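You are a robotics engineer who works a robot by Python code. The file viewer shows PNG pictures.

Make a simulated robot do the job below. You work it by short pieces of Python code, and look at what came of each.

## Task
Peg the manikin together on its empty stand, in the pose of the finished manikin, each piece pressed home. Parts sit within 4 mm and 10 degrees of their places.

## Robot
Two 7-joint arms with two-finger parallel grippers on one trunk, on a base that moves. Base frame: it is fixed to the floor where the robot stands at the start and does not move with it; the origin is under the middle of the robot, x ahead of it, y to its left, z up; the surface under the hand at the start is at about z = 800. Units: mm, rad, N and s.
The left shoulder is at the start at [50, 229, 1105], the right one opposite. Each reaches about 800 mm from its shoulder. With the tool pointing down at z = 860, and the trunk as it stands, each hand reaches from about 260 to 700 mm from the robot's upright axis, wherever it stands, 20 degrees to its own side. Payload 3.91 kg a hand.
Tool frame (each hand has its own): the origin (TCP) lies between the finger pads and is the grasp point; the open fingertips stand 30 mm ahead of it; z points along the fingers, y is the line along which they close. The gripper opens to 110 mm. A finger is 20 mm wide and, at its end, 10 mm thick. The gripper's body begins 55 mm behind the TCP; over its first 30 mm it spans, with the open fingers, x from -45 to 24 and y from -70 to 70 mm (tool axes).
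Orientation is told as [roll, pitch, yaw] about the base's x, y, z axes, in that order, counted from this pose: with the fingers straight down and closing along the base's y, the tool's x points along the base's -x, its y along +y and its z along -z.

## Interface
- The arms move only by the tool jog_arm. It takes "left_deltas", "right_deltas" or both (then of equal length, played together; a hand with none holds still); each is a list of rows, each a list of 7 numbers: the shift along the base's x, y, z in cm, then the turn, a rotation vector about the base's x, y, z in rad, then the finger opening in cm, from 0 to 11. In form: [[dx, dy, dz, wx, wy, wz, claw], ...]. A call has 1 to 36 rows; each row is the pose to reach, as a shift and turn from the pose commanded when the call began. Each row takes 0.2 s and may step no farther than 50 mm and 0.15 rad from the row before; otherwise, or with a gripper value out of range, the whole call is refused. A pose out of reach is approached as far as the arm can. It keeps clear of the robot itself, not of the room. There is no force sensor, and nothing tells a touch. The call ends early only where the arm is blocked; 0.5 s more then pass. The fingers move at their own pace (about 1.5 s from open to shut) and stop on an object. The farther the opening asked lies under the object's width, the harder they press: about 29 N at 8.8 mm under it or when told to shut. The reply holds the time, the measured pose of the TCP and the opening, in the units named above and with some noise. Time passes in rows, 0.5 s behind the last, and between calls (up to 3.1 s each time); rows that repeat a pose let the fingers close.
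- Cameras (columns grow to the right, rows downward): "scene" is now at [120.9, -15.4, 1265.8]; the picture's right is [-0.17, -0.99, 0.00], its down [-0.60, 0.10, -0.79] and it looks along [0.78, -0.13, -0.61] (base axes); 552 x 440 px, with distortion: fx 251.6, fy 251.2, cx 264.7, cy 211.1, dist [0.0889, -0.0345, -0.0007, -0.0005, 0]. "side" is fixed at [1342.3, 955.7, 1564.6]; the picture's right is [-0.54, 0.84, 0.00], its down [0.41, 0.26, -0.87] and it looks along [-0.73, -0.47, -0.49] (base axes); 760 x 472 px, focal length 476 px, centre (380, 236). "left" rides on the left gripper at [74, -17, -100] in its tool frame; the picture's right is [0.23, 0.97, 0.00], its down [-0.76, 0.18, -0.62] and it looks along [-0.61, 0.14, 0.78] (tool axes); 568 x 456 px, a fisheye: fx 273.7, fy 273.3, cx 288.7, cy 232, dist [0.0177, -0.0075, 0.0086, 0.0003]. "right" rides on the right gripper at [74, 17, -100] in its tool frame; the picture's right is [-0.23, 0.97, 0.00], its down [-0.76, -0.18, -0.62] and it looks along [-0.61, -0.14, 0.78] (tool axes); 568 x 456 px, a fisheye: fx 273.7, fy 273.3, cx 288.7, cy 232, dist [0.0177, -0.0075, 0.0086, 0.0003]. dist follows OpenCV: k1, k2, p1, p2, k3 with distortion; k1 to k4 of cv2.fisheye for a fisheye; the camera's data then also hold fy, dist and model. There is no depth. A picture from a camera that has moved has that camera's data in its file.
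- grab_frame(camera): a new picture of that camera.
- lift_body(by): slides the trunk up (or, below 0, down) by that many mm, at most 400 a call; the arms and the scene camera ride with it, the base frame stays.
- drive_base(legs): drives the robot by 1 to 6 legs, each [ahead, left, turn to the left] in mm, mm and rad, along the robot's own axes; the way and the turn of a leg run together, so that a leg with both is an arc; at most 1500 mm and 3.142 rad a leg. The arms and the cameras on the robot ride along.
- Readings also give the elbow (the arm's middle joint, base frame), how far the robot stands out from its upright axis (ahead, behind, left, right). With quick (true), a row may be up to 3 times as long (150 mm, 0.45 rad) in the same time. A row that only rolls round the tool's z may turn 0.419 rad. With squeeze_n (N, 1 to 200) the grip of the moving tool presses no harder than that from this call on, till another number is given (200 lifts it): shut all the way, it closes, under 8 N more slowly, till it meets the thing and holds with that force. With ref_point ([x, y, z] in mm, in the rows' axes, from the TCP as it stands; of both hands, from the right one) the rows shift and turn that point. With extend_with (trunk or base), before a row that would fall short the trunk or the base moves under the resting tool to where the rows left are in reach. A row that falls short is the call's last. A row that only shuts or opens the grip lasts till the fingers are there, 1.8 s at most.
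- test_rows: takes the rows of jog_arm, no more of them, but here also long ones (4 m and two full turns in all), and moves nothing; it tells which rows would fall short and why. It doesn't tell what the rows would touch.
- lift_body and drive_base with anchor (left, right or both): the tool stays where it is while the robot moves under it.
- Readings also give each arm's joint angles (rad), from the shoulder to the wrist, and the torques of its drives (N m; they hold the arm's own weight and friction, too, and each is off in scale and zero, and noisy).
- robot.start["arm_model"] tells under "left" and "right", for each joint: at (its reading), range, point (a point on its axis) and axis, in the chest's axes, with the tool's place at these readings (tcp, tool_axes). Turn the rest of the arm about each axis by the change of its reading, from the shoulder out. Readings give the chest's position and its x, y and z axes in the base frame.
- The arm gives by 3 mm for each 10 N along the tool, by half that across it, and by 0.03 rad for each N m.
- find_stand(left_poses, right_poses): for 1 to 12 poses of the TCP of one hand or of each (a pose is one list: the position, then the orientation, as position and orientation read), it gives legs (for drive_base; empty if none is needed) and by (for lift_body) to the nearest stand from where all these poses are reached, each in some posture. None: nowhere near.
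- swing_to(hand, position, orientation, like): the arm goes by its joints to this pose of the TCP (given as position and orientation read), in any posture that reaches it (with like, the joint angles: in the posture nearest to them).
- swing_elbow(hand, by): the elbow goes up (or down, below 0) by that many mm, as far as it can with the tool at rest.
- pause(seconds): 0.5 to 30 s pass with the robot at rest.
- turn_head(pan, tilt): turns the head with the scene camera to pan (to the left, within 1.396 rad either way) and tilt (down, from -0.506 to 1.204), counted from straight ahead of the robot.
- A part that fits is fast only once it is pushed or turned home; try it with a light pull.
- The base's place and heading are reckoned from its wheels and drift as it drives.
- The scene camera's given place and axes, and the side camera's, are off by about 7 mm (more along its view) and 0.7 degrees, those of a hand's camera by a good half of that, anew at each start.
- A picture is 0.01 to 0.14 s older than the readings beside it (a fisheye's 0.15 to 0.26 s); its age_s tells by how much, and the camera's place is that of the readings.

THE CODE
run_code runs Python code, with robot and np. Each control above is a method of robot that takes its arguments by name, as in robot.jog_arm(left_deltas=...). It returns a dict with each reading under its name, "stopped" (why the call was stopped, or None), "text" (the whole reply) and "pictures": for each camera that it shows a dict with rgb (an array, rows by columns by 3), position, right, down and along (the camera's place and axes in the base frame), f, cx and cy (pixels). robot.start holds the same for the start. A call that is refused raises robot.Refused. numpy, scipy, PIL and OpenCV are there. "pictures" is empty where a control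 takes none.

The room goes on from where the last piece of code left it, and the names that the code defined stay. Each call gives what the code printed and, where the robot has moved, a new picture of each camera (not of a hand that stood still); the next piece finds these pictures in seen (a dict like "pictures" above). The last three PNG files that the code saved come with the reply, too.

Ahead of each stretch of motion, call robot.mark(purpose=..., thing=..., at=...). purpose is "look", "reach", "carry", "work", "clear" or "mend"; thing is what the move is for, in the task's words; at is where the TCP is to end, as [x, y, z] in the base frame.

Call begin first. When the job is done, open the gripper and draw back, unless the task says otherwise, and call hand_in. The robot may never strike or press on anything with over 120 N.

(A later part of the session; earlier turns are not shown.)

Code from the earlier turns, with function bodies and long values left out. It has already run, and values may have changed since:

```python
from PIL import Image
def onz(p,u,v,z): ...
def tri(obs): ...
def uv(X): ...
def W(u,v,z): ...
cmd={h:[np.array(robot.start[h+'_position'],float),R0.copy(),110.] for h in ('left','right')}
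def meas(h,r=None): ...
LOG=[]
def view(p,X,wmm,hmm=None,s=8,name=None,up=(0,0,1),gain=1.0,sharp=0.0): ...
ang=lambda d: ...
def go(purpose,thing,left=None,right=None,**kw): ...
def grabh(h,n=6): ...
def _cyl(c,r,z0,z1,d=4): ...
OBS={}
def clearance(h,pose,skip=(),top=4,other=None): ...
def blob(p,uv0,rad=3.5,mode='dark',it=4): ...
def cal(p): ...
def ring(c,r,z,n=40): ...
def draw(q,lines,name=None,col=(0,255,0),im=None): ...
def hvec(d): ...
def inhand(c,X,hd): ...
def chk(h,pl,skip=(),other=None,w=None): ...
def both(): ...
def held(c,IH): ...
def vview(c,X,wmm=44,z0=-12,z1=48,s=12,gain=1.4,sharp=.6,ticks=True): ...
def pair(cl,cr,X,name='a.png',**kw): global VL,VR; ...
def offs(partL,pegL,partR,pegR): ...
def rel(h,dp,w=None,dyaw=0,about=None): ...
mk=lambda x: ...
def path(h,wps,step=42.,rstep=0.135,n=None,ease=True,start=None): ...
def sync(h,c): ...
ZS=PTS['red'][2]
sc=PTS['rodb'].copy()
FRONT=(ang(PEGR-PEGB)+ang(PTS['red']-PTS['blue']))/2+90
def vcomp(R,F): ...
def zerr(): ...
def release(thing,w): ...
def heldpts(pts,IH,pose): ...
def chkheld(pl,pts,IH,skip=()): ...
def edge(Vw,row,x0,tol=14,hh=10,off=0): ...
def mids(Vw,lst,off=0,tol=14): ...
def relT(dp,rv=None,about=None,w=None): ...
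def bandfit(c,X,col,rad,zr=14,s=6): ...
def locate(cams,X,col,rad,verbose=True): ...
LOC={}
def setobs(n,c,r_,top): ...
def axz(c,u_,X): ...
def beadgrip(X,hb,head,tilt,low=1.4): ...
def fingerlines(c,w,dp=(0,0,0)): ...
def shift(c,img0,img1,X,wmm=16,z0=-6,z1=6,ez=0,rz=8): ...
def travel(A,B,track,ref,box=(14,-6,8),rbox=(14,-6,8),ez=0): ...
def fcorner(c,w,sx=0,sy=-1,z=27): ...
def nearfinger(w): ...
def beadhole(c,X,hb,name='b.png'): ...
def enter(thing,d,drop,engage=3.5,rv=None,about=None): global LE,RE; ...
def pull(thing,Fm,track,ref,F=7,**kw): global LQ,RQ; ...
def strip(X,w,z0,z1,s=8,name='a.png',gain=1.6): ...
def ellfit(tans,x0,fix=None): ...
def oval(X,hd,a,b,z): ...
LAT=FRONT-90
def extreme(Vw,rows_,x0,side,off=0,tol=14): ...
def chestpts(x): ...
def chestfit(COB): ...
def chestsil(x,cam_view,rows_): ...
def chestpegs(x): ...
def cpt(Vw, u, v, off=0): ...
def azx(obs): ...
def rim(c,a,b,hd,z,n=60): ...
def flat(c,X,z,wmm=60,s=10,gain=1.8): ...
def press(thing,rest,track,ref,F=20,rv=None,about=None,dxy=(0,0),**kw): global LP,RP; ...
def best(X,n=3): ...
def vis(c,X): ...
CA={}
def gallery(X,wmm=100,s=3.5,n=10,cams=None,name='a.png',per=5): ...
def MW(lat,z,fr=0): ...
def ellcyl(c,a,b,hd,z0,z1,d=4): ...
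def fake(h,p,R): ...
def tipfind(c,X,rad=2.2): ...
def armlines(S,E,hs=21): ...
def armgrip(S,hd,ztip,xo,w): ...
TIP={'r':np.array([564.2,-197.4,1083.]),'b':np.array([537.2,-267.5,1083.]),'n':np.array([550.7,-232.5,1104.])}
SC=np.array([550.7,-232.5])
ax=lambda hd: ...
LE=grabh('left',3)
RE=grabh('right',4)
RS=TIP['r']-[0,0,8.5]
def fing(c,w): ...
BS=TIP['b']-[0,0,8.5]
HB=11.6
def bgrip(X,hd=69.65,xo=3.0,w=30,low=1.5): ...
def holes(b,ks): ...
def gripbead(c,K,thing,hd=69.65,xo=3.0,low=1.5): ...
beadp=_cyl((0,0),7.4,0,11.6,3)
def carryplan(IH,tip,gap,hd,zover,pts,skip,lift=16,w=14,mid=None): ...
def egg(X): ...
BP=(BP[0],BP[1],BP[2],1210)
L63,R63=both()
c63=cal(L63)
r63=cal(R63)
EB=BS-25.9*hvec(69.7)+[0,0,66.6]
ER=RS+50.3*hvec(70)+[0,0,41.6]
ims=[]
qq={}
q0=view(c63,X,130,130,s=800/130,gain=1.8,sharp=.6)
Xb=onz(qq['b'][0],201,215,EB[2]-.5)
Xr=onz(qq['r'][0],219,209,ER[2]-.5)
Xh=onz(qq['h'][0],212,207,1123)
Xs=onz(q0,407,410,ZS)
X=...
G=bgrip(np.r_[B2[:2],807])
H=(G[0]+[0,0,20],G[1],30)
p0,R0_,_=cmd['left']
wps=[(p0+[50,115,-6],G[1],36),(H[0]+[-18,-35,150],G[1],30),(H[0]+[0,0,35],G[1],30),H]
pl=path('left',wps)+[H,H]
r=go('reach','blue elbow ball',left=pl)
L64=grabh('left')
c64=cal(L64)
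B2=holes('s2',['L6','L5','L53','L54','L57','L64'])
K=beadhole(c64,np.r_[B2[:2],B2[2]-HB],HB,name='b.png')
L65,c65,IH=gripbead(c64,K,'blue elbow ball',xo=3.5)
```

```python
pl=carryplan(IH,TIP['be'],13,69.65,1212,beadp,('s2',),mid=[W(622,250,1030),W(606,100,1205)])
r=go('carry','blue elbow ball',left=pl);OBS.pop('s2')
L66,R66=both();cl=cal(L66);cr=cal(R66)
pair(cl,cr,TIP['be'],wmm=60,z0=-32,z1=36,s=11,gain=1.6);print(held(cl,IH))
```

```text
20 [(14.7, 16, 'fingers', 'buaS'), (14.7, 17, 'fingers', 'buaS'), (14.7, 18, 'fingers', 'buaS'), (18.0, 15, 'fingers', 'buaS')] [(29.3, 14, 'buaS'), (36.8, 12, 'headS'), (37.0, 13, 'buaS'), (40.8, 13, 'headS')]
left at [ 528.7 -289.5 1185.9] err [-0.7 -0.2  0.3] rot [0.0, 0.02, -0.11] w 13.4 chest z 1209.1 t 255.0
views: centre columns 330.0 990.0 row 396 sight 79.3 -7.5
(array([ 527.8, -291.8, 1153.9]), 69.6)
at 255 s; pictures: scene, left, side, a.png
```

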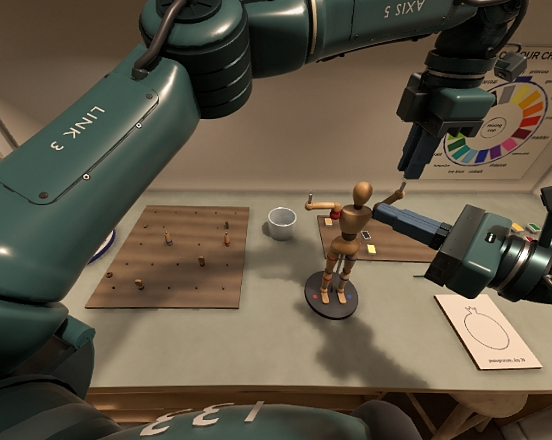

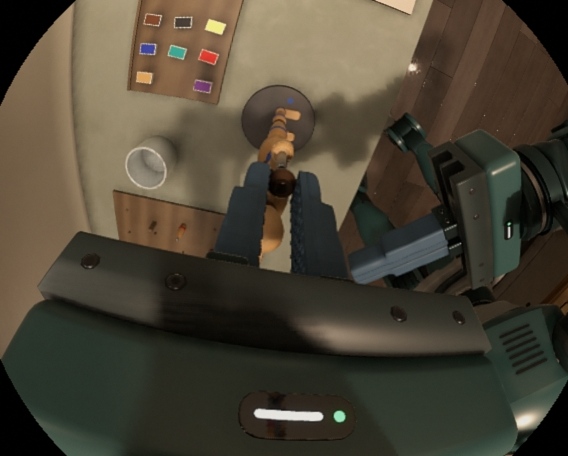

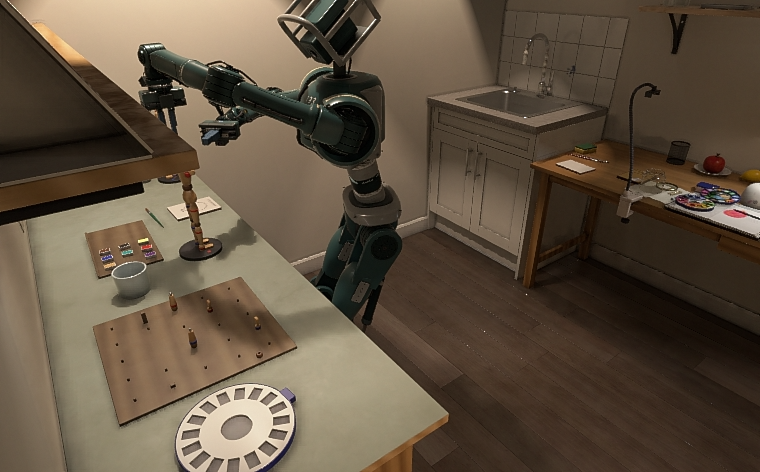

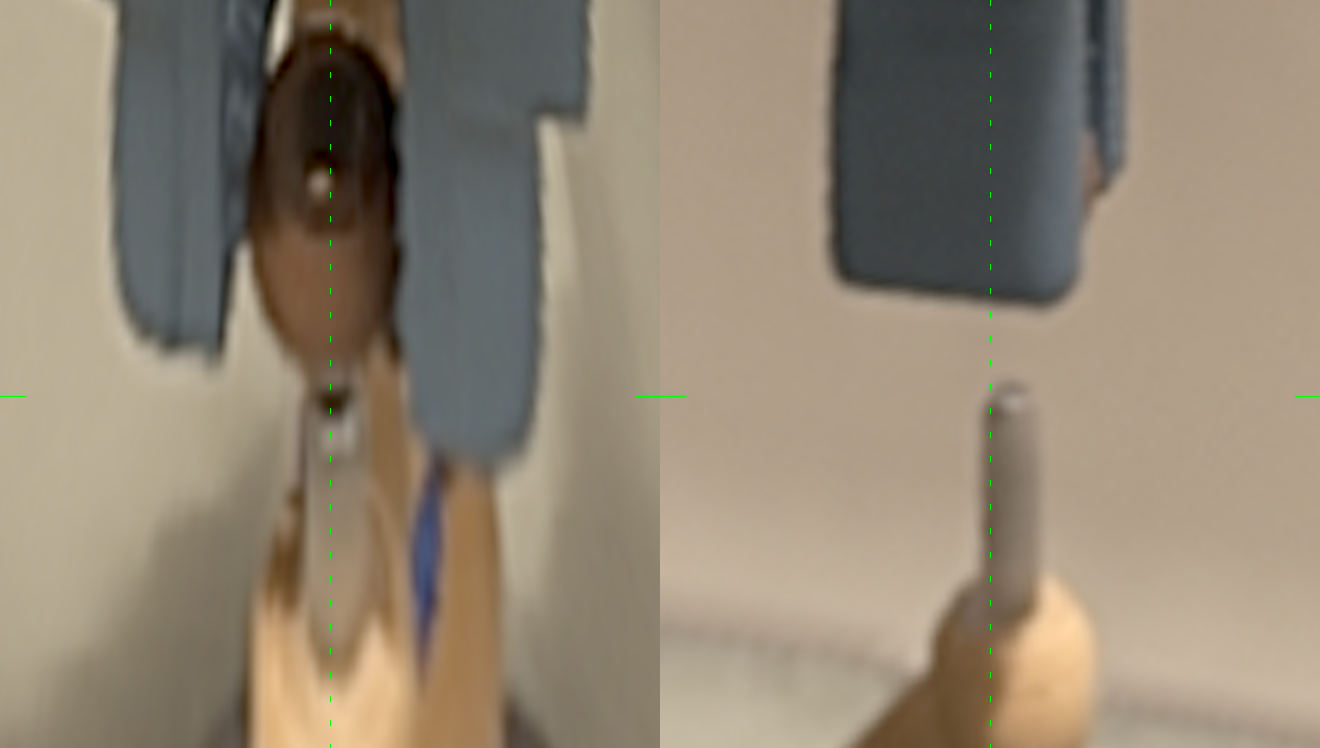

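```python
mR=mids(VR,[(450,981,1040),(540,981,1040)],off=660,tol=10);mL=mids(VL,[(200,250,402),(420,305,366),(520,305,368),(600,308,366)],tol=10)
d=offs(326,335.5,1015.3,1010.3);print(d)
e=enter('blue elbow ball',d,13.7,engage=3.5)
trk=TIP['be']+[0,0,14];ref=TIP['n']+[0,0,12]
print(shift(cr,R66['rgb'],RE['rgb'],trk+[0,0,8],34,-8,10,ez=-17),shift(cr,R66['rgb'],RE['rgb'],ref,36,-14,22,rz=4))
pair(cal(LE),cal(RE),TIP['be'],wmm=60,z0=-32,z1=36,s=11,gain=1.6)
```

```text
row 450: 981.2 1037.7 mid 1009.5 width 5.1
row 540: 981.1 1038.6 mid 1009.8 width 5.2
row 200: 245.6 396.9 mid 321.3 width 13.8
row 420: 298.5 370.5 mid 334.5 width 6.5
row 520: 306.1 367.2 mid 336.6 width 5.6
row 600: 299.7 360.8 mid 330.3 width 5.6
[-0.9 -0.3  0. ]
left at [ 530.1 -289.2 1172.8] err [-0.2 -0.3  4.4] rot [-0.09, -0.07, 0.06] w 13.4 chest z 1209.2 t 256.3
 entry lag [ 0.5 -0.   4.1] [13.01, 2.14, 3.08, -2.1, -0.09, 0.01, 0.09]
(-0.31, -13.34, 1.0) (1.12, -1.33, 0.98)
views: centre columns 330.0 990.0 row 396 sight 80.7 -7.9
at 256 s; pictures: scene, left, side, a.png
```

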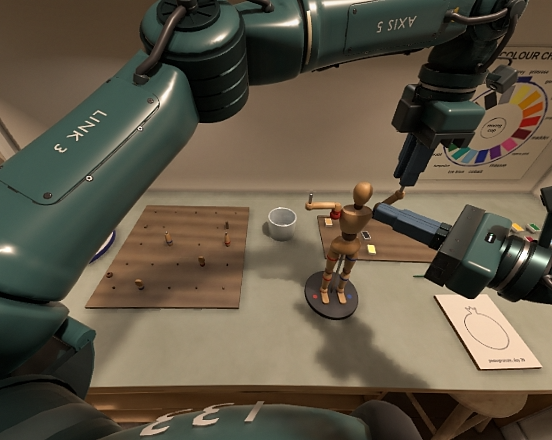

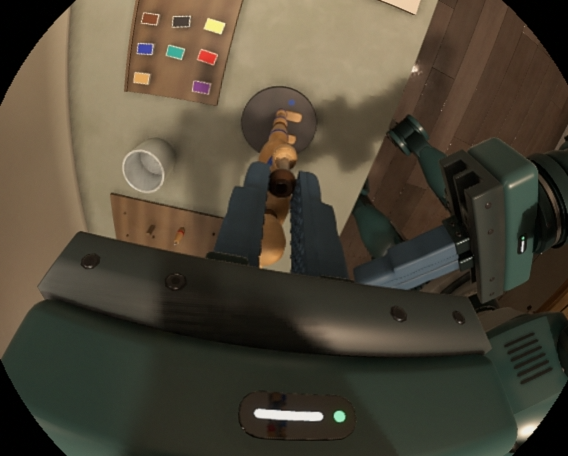

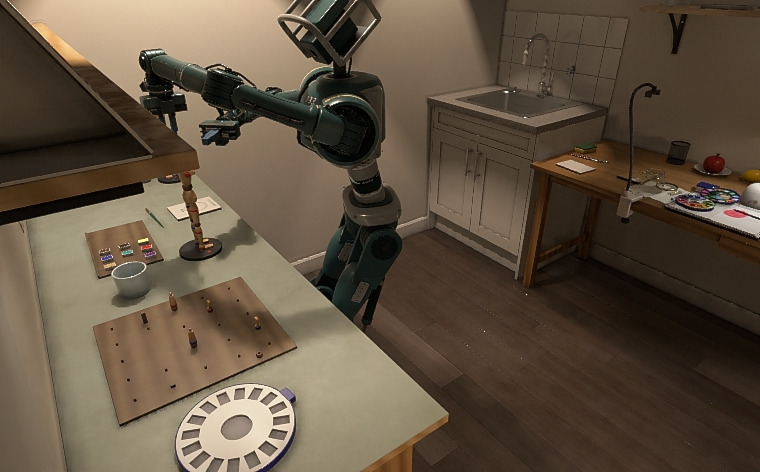

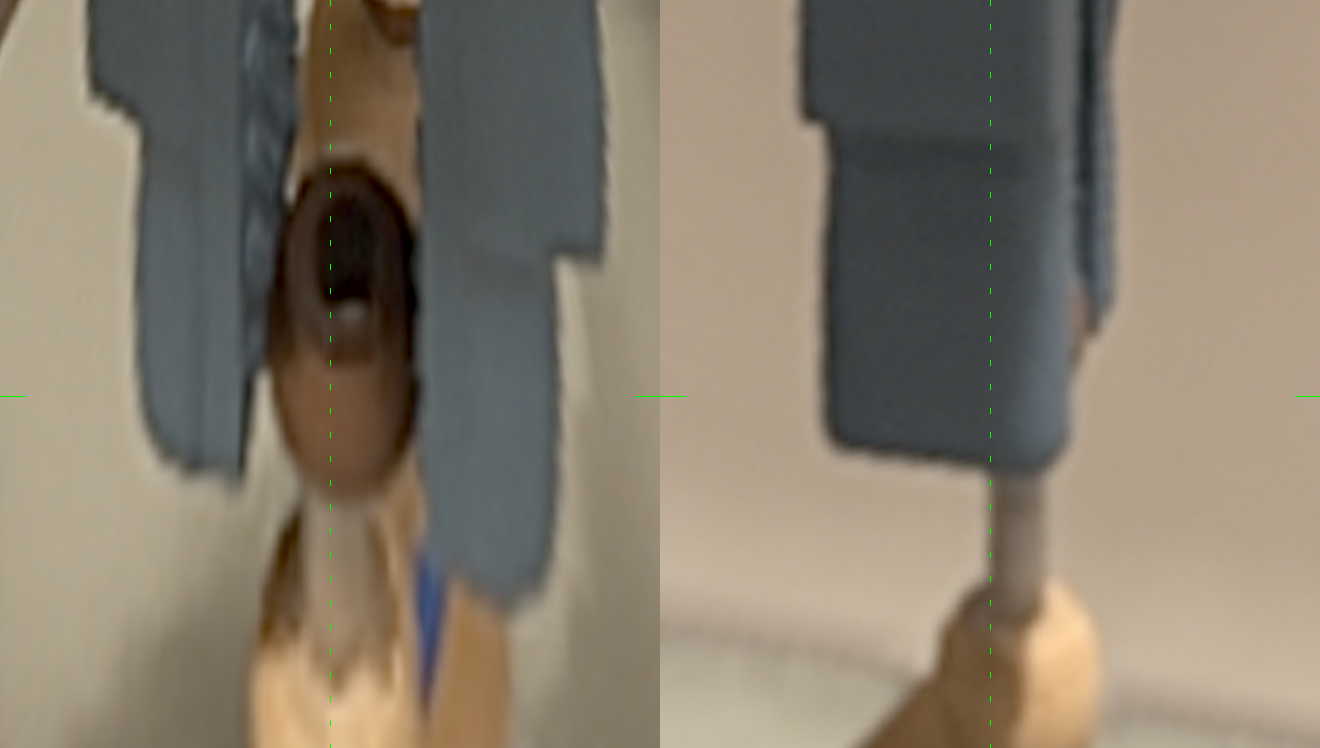

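```python
d=offs(346,335,1006,1013);print(d)
a=rel('left',-d*.85+[0,0,5.2])
r=go('mend','blue elbow ball',left=[rel('left',[0,0,4.4]),a,a])
L67,R67=both();cl=cal(L67);cr=cal(R67)
pair(cl,cr,TIP['be'],wmm=60,z0=-32,z1=36,s=11,gain=1.6);print(held(cl,IH))
```

```text
[1.1 0.5 0. ]
left at [ 530.  -289.4 1173.8] err [ 0.6 -0.   0.2] rot [0.21, -0.06, -0.05] w 13.4 chest z 1209.0 t 257.0
views: centre columns 330.0 990.0 row 396 sight 79.9 -7.7
(array([ 528.4, -292.3, 1141.8]), 69.6)
at 257 s; pictures: scene, side, a.png
```

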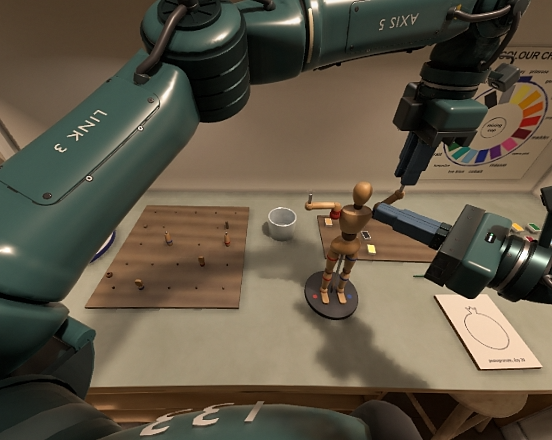

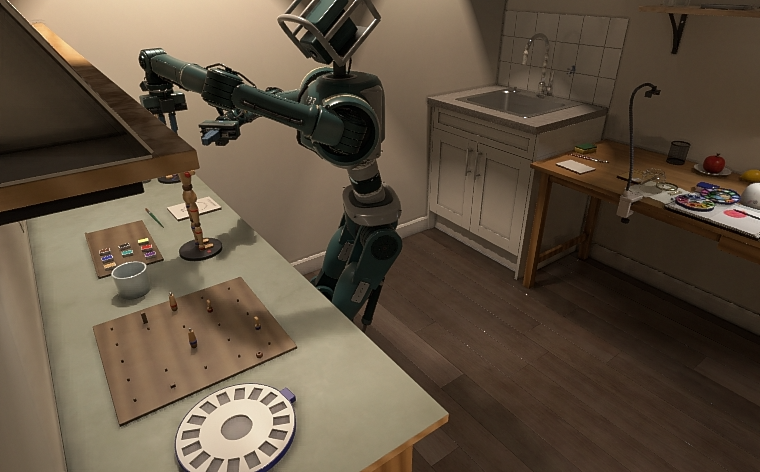

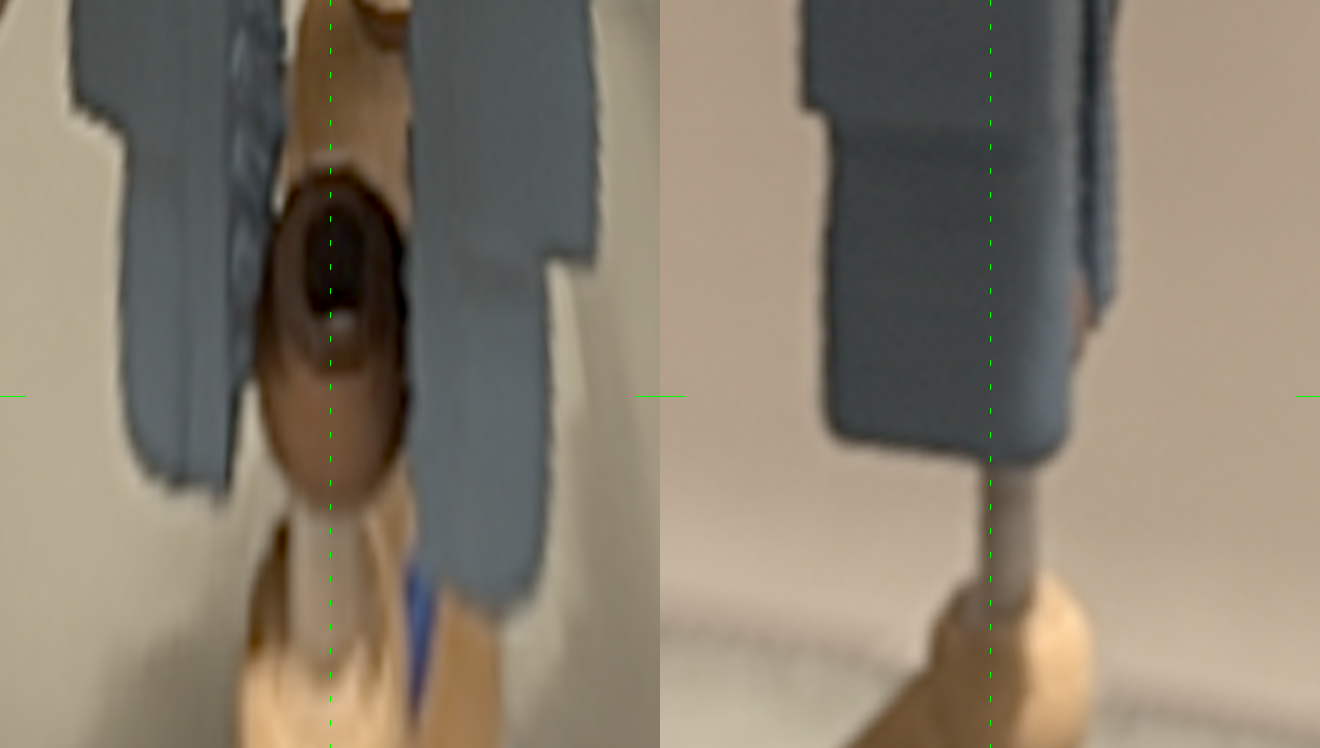

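```python
d=offs(335.5,325,1006.5,1008);print(d)
a=rel('left',-d+[0,0,.6])
r=go('mend','blue elbow ball',left=[a,a])
L68,R68=both();cl=cal(L68);cr=cal(R68)
pair(cl,cr,TIP['be'],wmm=60,z0=-32,z1=36,s=11,gain=1.6);print(held(cl,IH))
```

```text
[1. 0. 0.]
left at [ 528.4 -290.4 1174.8] err [-0.  -1.   0.6] rot [0.21, -0.06, -0.05] w 13.4 chest z 1209.1 t 257.5
views: centre columns 330.0 990.0 row 396 sight 78.9 -7.7
(array([ 527.3, -292.3, 1142.5]), 69.6)
at 258 s; pictures: scene, side, a.png
```

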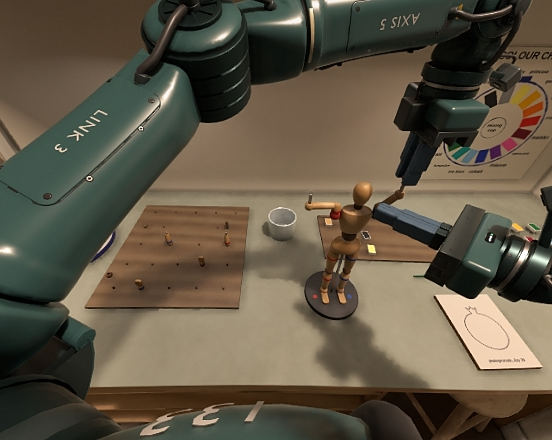

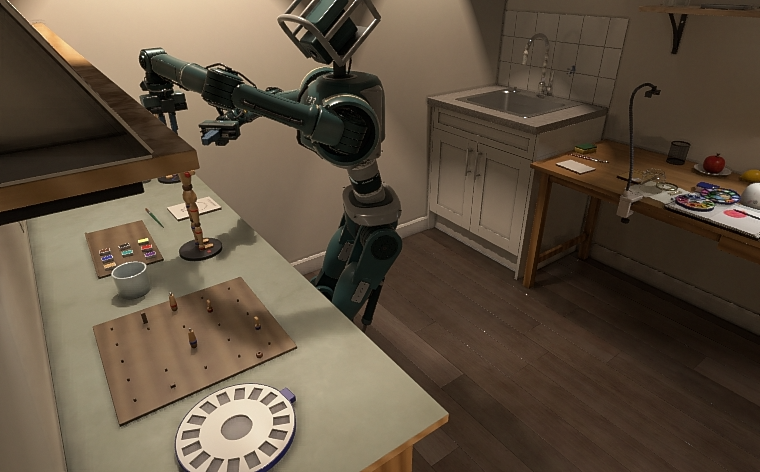

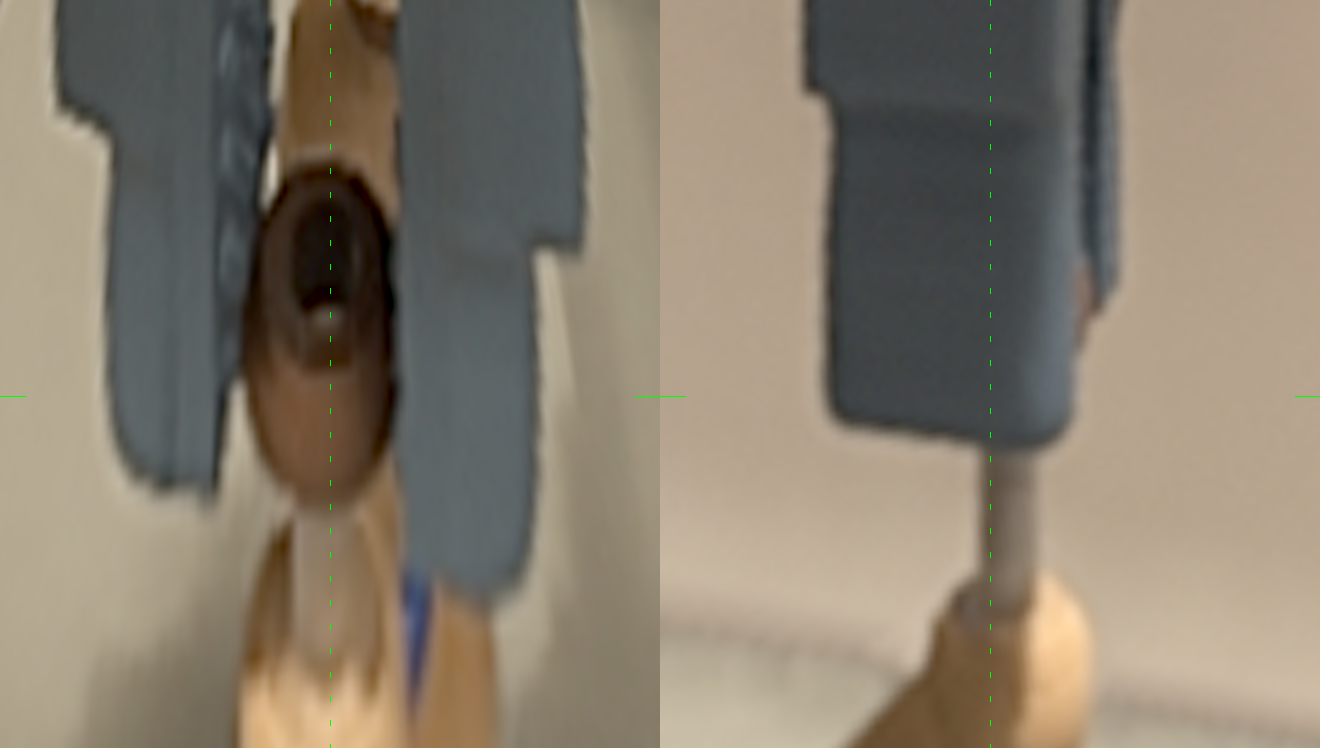

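```python
e0=zerr()
pl=[rel('left',[0,0,-z]) for z in (1.5,4.6,5.0,5.0)]
r=go('work','blue elbow ball',left=pl);print(zerr()-e0,r['left_joint torques'])
RE=grabh('right',4);LE=grabh('left',3)
trk=TIP['be']+[0,0,2]
print(shift(cr,R68['rgb'],RE['rgb'],trk+[0,0,8],34,-8,10,ez=-5),shift(cr,R68['rgb'],RE['rgb'],ref,36,-14,22,rz=4))
pair(cal(LE),cal(RE),TIP['be'],wmm=60,z0=-32,z1=36,s=11,gain=1.6)
```

```text
left at [ 529.3 -290.4 1169.8] err [ 0.9 -1.   0.6] rot [0.21, -0.06, -0.05] w 13.4 chest z 1209.1 t 258.6
[0.9 0.  0. ] [15.79, 1.57, 5.05, -2.52, 0.02, 0.04, 0.11]
(-0.06, -4.03, 1.0) (0.04, -0.47, 1.0)
views: centre columns 330.0 990.0 row 396 sight 79.8 -7.7
at 259 s; pictures: scene, left, side, a.png
```

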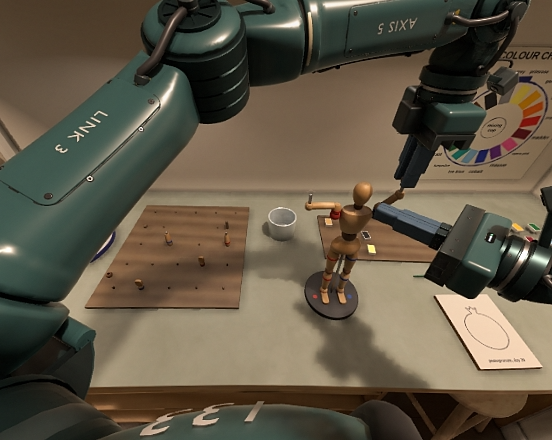

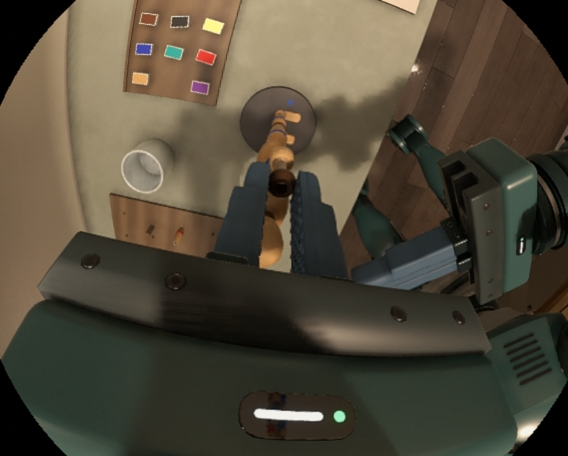

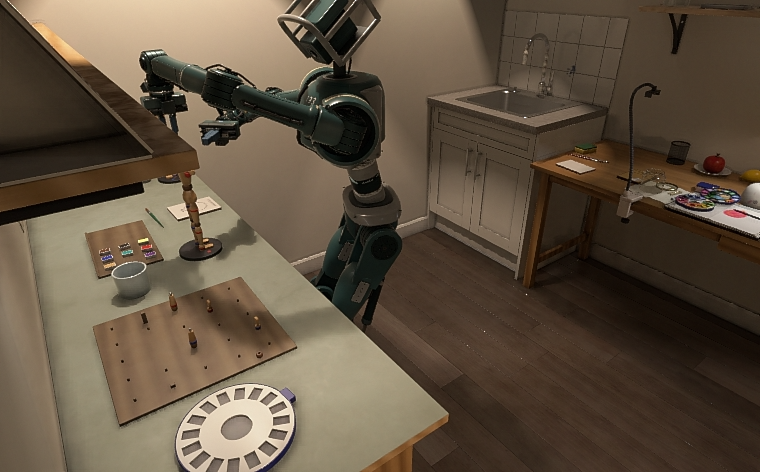

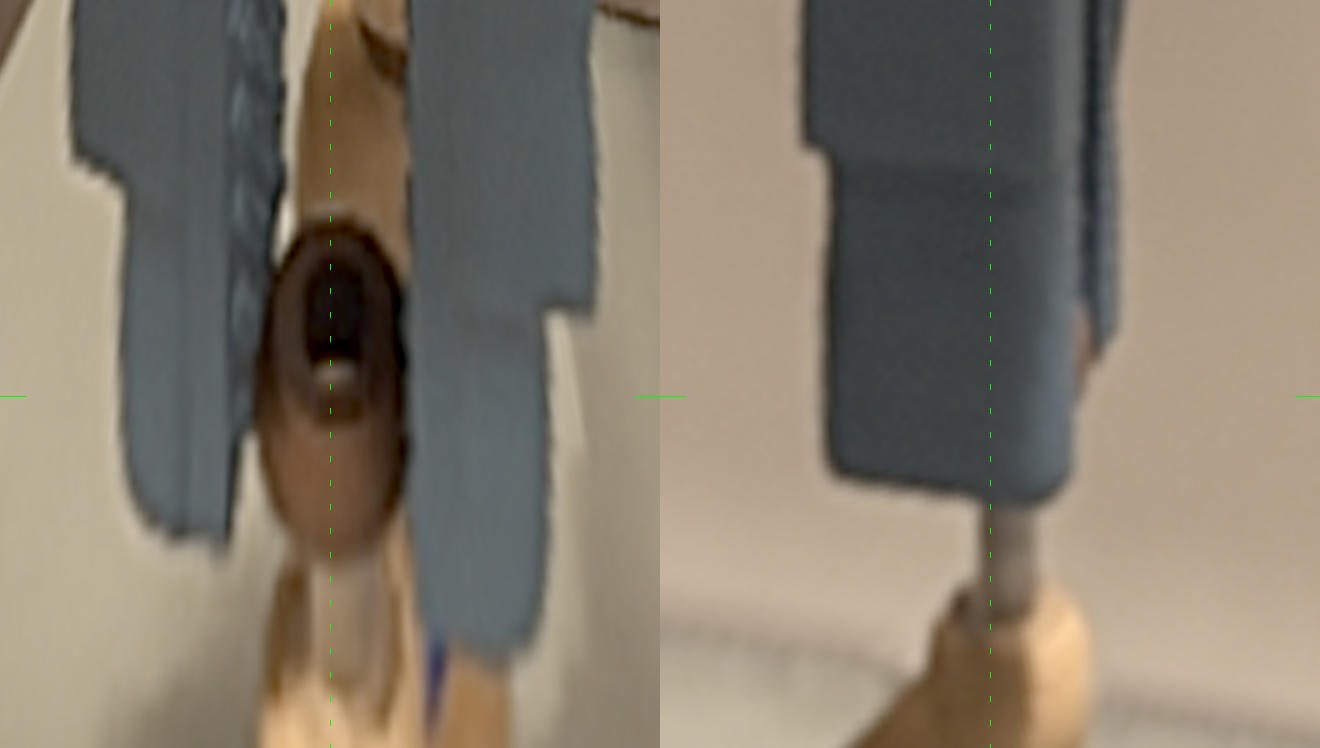

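```python
trk=TIP['be']+[0,0,6]
Fm,dz=press('blue elbow ball',16.4,trk,ref,F=11,dxy=(.4,0),box=(34,-8,10),rbox=(36,-14,22))
pair(cal(LP),cal(RP),TIP['be'],wmm=60,z0=-42,z1=26,s=11,gain=1.6)
```

```text
left at [ 530.5 -290.  1152.8] err [ 1.7 -0.6  3.3] rot [-0.22, -0.08, 0.0] w 13.4 chest z 1209.3 t 259.8
  part (0.8, -17.18, 0.99) reference (0.89, -2.08, 0.95) -> moved up -15.1
 pressed: part -15.1 hand -17.0 of -16.4 force about 15 [13.48, 1.32, 4.03, -1.82, 0.11, 0.23, 0.07]
views: centre columns 330.0 990.0 row 286 sight 79.9 -7.8
at 260 s; pictures: scene, left, side, a.png
```

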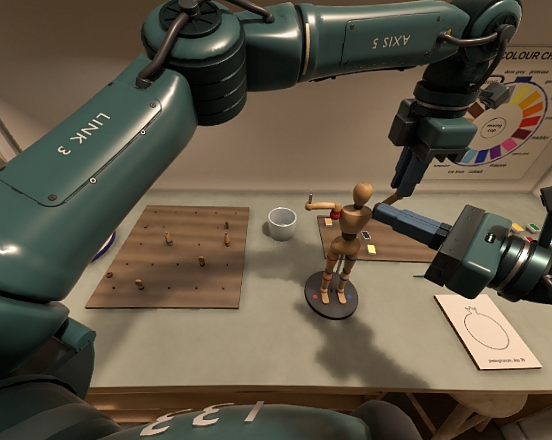

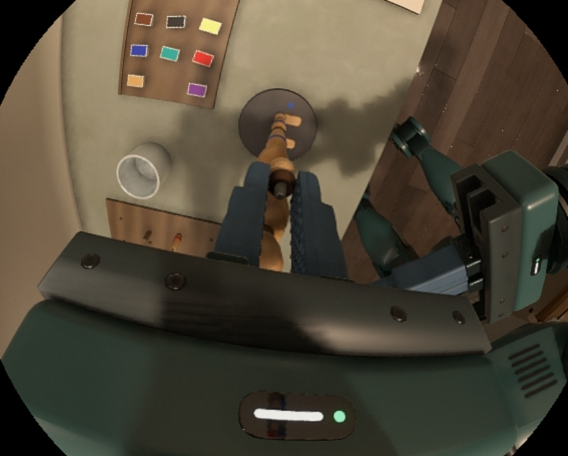

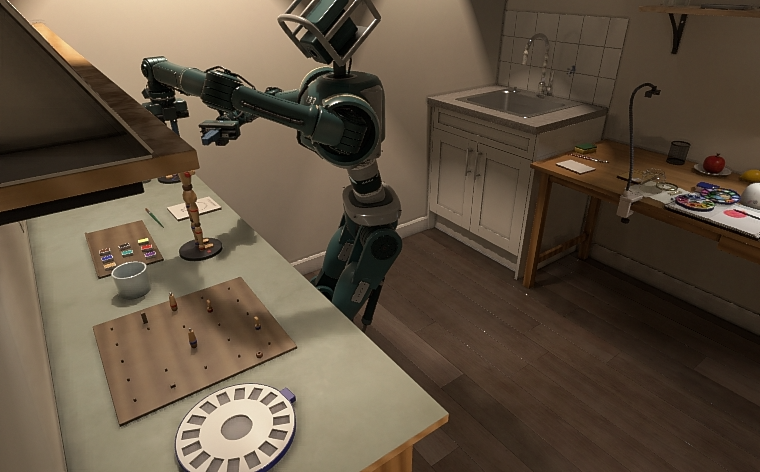

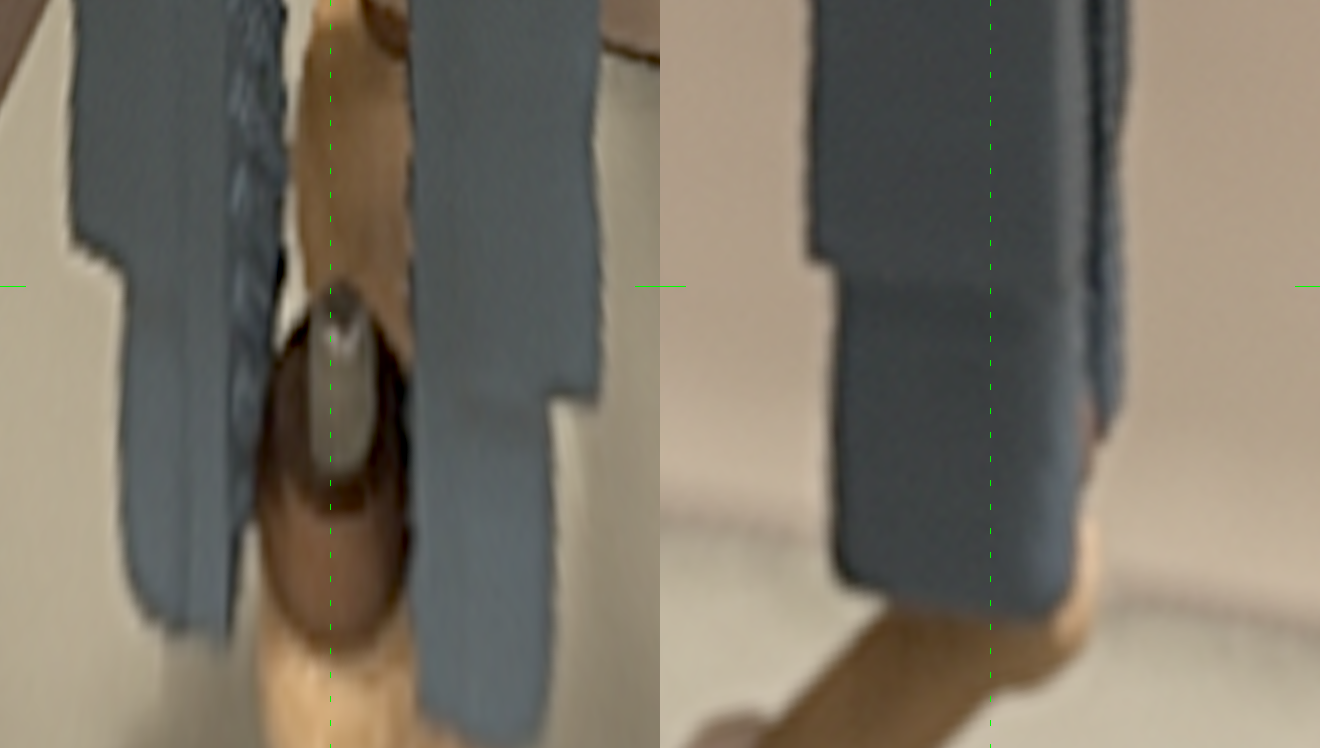

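```python
for k in ('L65',): CA[k]=cal(globals()[k])
def tipof(X,ks,rad=2.4):
    obs=[]
    for k in ks:
        c=CA[k]
        if not vis(c,X): continue
        m=tipfind(c,X,4.0)
        if m is None: continue
        m=blob(c,m,max(2,rad*274/np.linalg.norm(X-c['position'])),'bright')
        if m is not None: obs.append((c,*m))
    X,e=tri(obs);print('tip',uv(X),e);return X
FB=locate({k:CA[k] for k in ('L49','L50','L31','L39','L27','L28','L22')},LOC['bfore'],'blue',7.6)
FBt=tipof(np.r_[FB[:2],862],['L49','L50','L60','L61','L31'])
FR=locate({k:CA[k] for k in ('L53','L54','L64','L65','L57','L58')},W(758,256,824.8),'red',7.6)
FRt=tipof(np.r_[FR[:2],862],['L53','L54','L64'])
def fore(X): return [ring(X,r_,X[2]+z) for z,r_ in ((0,6),(18.5,7.6),(47.5,5.5),(56,2.5))]
ims=[]
for X,ks in ((FB,('L49','L50','L31','L27')),(FR,('L53','L54','L64','L65'))):
    X=np.r_[X[:2],806.3];ims.append(np.hstack([draw(view(CA[k],X+[0,0,28],60,70,s=7,gain=1.4,sharp=.6),fore(X)) for k in ks]))
Image.fromarray(np.vstack(ims)).save('a.png')
```

```text
[761.  425.4 824.7] [('L49', 142.9, np.float64(15.2)), ('L50', 142.2, np.float64(15.7)), ('L31', 88.7, np.float64(15.8)), ('L39', 76.2, np.float64(15.5)), ('L27', 25.0, np.float64(15.0)), ('L28', 16.7, np.float64(14.8))] [ 0.2  0.1  0.5  0.2 -0.3 -0.1 -0.2  0.1  0.3 -0.1  1.1 -0.1]
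tip [761.2 424.7 861.6] [0.3, 0.4, 0.8, 0.3, 0.3]
[757.1 255.3 824.5] [('L53', 136.7, np.float64(16.0)), ('L54', 138.2, np.float64(16.0)), ('L64', -1.0, np.float64(16.5)), ('L65', -0.5, np.float64(16.5)), ('L57', -8.7, np.float64(16.2))] [-0.2 -0.3 -0.3 -0.2 -0.1  0.4 -0.4 -0.  -0.2  0.2]
tip [756.3 254.9 861.1] [0.2, 0.3, 0.2]
at 260 s; pictures: a.png
```

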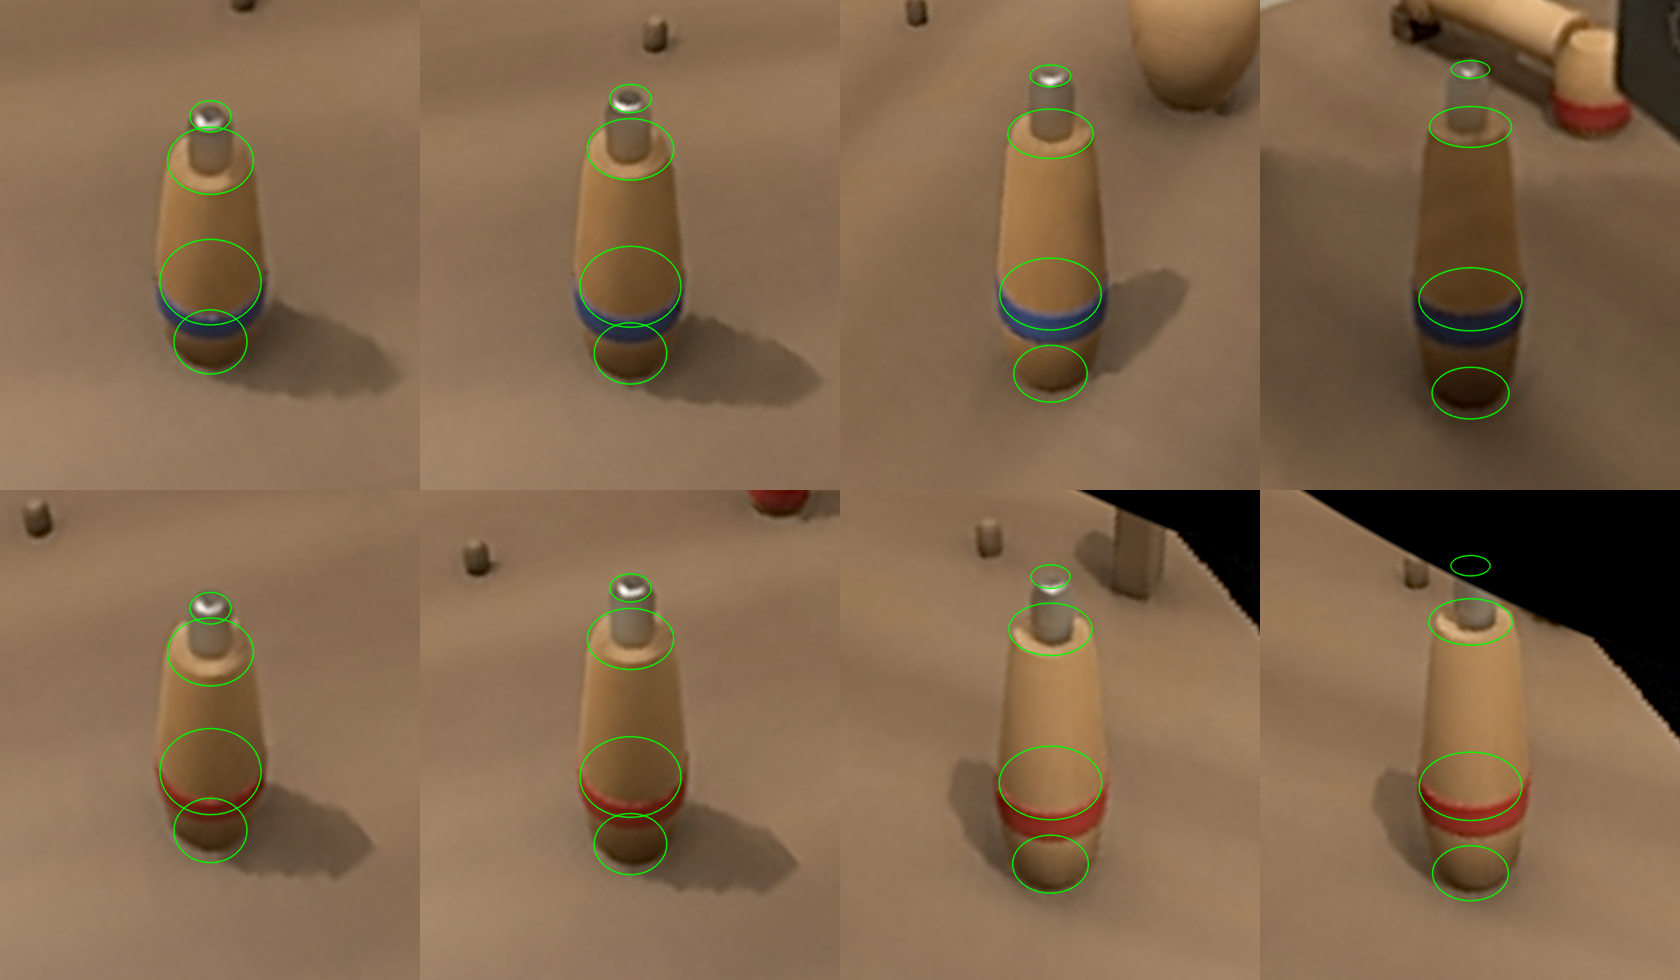

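```python
OBS['beball']=_cyl(TIP['be'],7.4,1120.6,1132.2,3)
FBx=np.r_[(FB[:2]+FBt[:2])/2,806.8]
G=bgrip(FBx,xo=3,w=36,low=12.5)
un=rel('left',[0,0,3.2]);st=[un[0],un[1],30];p0=un[0]
wps=[(p0+[0,0,48],G[1],32),(p0+[75,120,50],G[1],36),(G[0]+[-40,-45,165],G[1],40),(G[0]+[0,0,62],G[1],40),G]
pl=path('left',wps,start=st)
print(len(pl),chk('left',pl[1:],skip=('bfore',),other=cmd['right']),chk('left',pl[1:]),clearance('left',G))
go('clear','blue elbow ball',left=[un,(un[0],un[1],30)])
r=go('reach','blue forearm',left=pl+[G])
L69,R69=both();c69=cal(L69);CA['L69']=c69
q=view(c69,FBx+[0,0,28],70,70,s=10,gain=1.4,sharp=.6);im=draw(q,fore(FBx))
Vr=vview(cal(R69),TIP['be'],70,-40,30,s=10,gain=1.3);Image.fromarray(np.hstack([im,Vr['im']])).save('a.png');print(c69['Rt'].T@(FBx-c69['tcp']))
```

```text
22 [(32.5, 0, 'fingers', 'buaS'), (34.0, 2, 'fingers', 'headS'), (34.9, 1, 'fingers', 'headS'), (50.8, 3, 'fingers', 'headS')] [(9.2, 20, 'fingers', 'bfore'), (9.3, 19, 'fingers', 'bfore'), (9.7, 18, 'fingers', 'bfore'), (10.6, 17, 'fingers', 'bfore')] [(9.2, 'fingers', 'bfore'), (13.3, 'fingers', 'board level'), (41.3, 'body', 'bfore'), (92.2, 'cam', 'bfore')]
left at [ 529.6 -290.3 1153.1] err [ 0.8 -0.9  0.4] rot [-0.22, -0.08, 0.0] w 29.5 chest z 1209.2 t 260.6
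left at [864.4 125.9 849.9] err [ 0.5 -1.   0.6] rot [0.06, -0.33, 0.14] w 36.6 chest z 1209.4 t 265.4
[ 2.7  0.4 43. ]
at 265 s; pictures: scene, left, side, a.png
```

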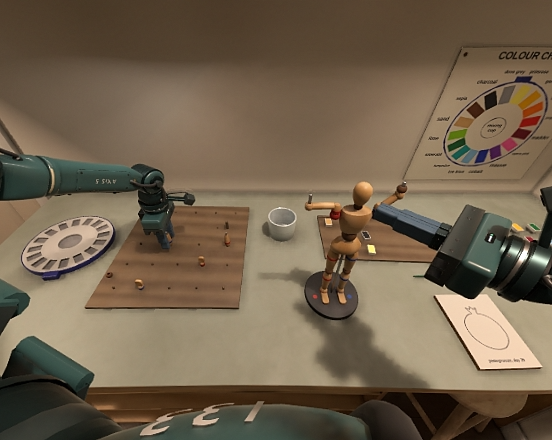

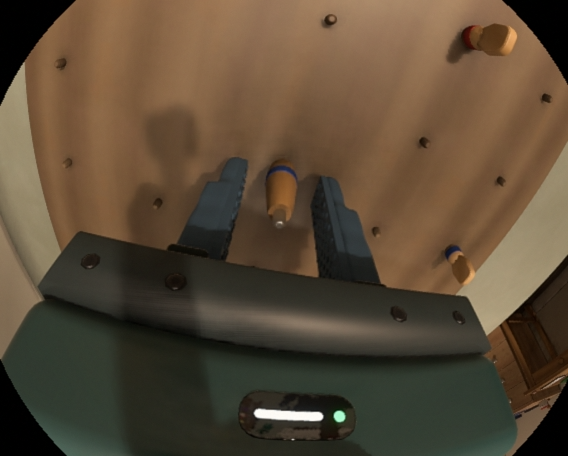

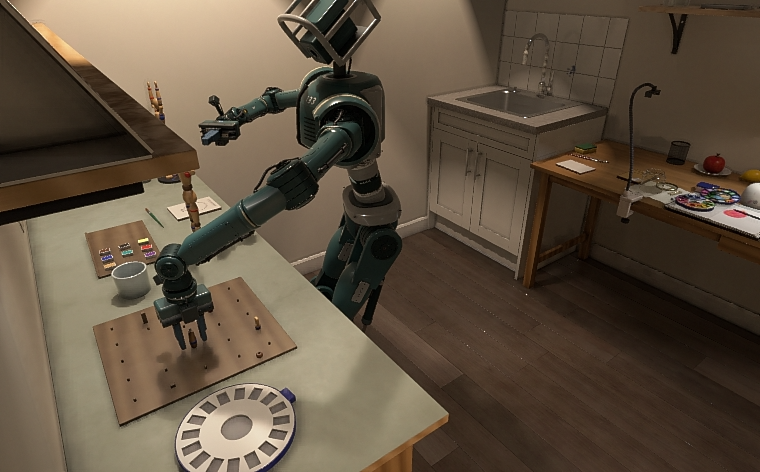

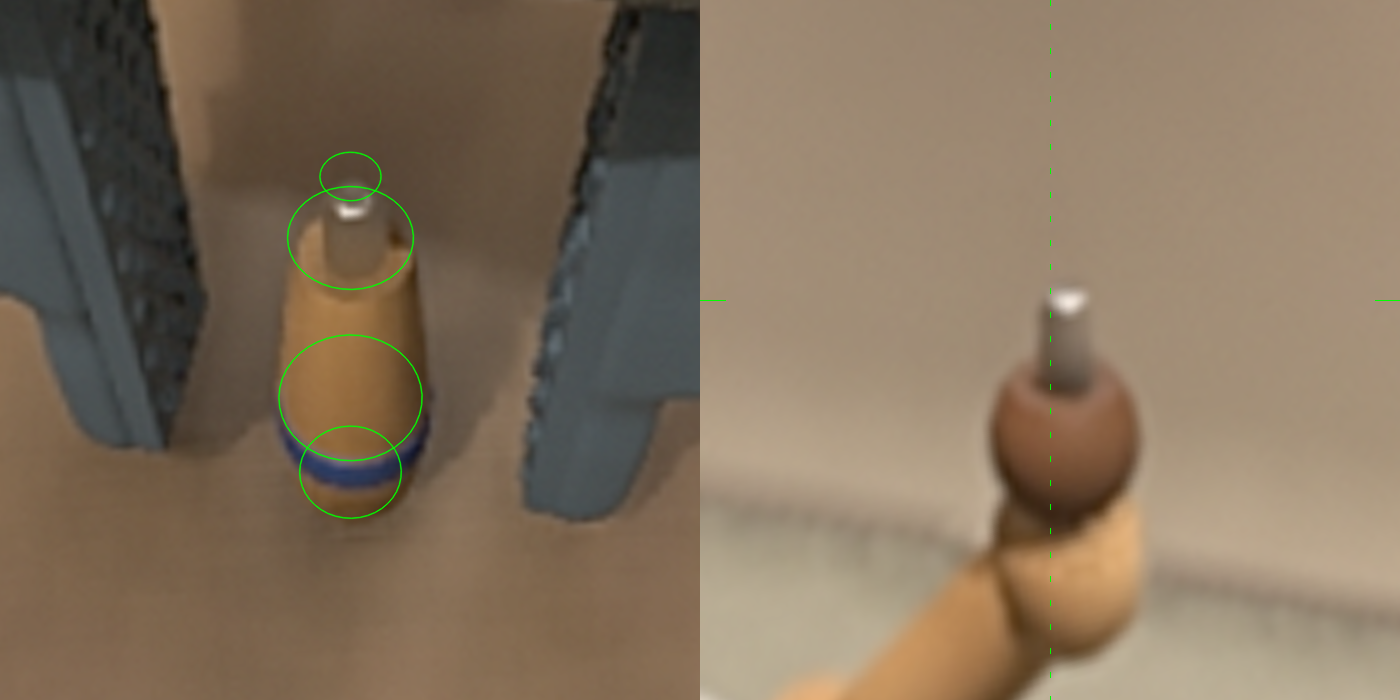

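```python
a=rel('left',[.3,-.3,0]);r=go('reach','blue forearm',left=[(a[0],a[1],0)])
L70=grabh('left');c70=cal(L70);CA['L70']=c70
tp_=onz(c70,*blob(c70,tipfind(c70,np.r_[FBx[:2],861],4),4,'bright'),861.0);print('tip in hand',c70['Rt'].T@(tp_-c70['tcp']))
IH=inhand(c70,np.r_[tp_[:2],806.8],69.65);IH[0][1]=.2;print(IH[0])
forep=np.vstack([_cyl((0,0),8,0,47.5),_cyl((0,0),2.6,47,56,2)])
q=view(c70,FBx+[0,0,28],70,70,s=10,gain=1.4,sharp=.6);draw(q,fore(np.r_[tp_[:2],806.3]),'b.png')
assert 12<r['left_width']<17
pl=carryplan(IH,TIP['be'],8,69.65,1218,forep,('bfore',),lift=20,mid=[W(735,385,1010),W(640,130,1212)])
r=go('carry','blue forearm',left=pl);OBS.pop('bfore')
L71,R71=both();cl=cal(L71);cr=cal(R71)
pair(cl,cr,TIP['be'],wmm=60,z0=-28,z1=70,s=10,gain=1.6);print(held(cl,IH))
```

```text
left at [864.4 125.9 849.8] err [ 0.2 -0.7  0.5] rot [0.06, -0.33, 0.14] w 14.1 chest z 1209.4 t 266.1
tip in hand [  3.2   0.4 -11.3]
[ 3.3  0.2 42.9]
22 [(20.4, 18, 'fingers', 'buaS'), (20.4, 19, 'fingers', 'buaS'), (20.4, 20, 'fingers', 'buaS'), (24.0, 17, 'fingers', 'buaS')] [(25.3, 16, 'buaS'), (31.9, 14, 'headS'), (32.7, 15, 'buaS'), (34.4, 16, 'beball')]
left at [ 529.7 -289.1 1192.1] err [ 0.4 -0.3  0.6] rot [-0.05, -0.15, -0.05] w 14.1 chest z 1209.0 t 270.6
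views: centre columns 300.0 900.0 row 700 sight 79.5 -7.7
(array([ 528.6, -291.4, 1149.5]), 69.7)
at 271 s; pictures: scene, left, side, b.png, a.png
```

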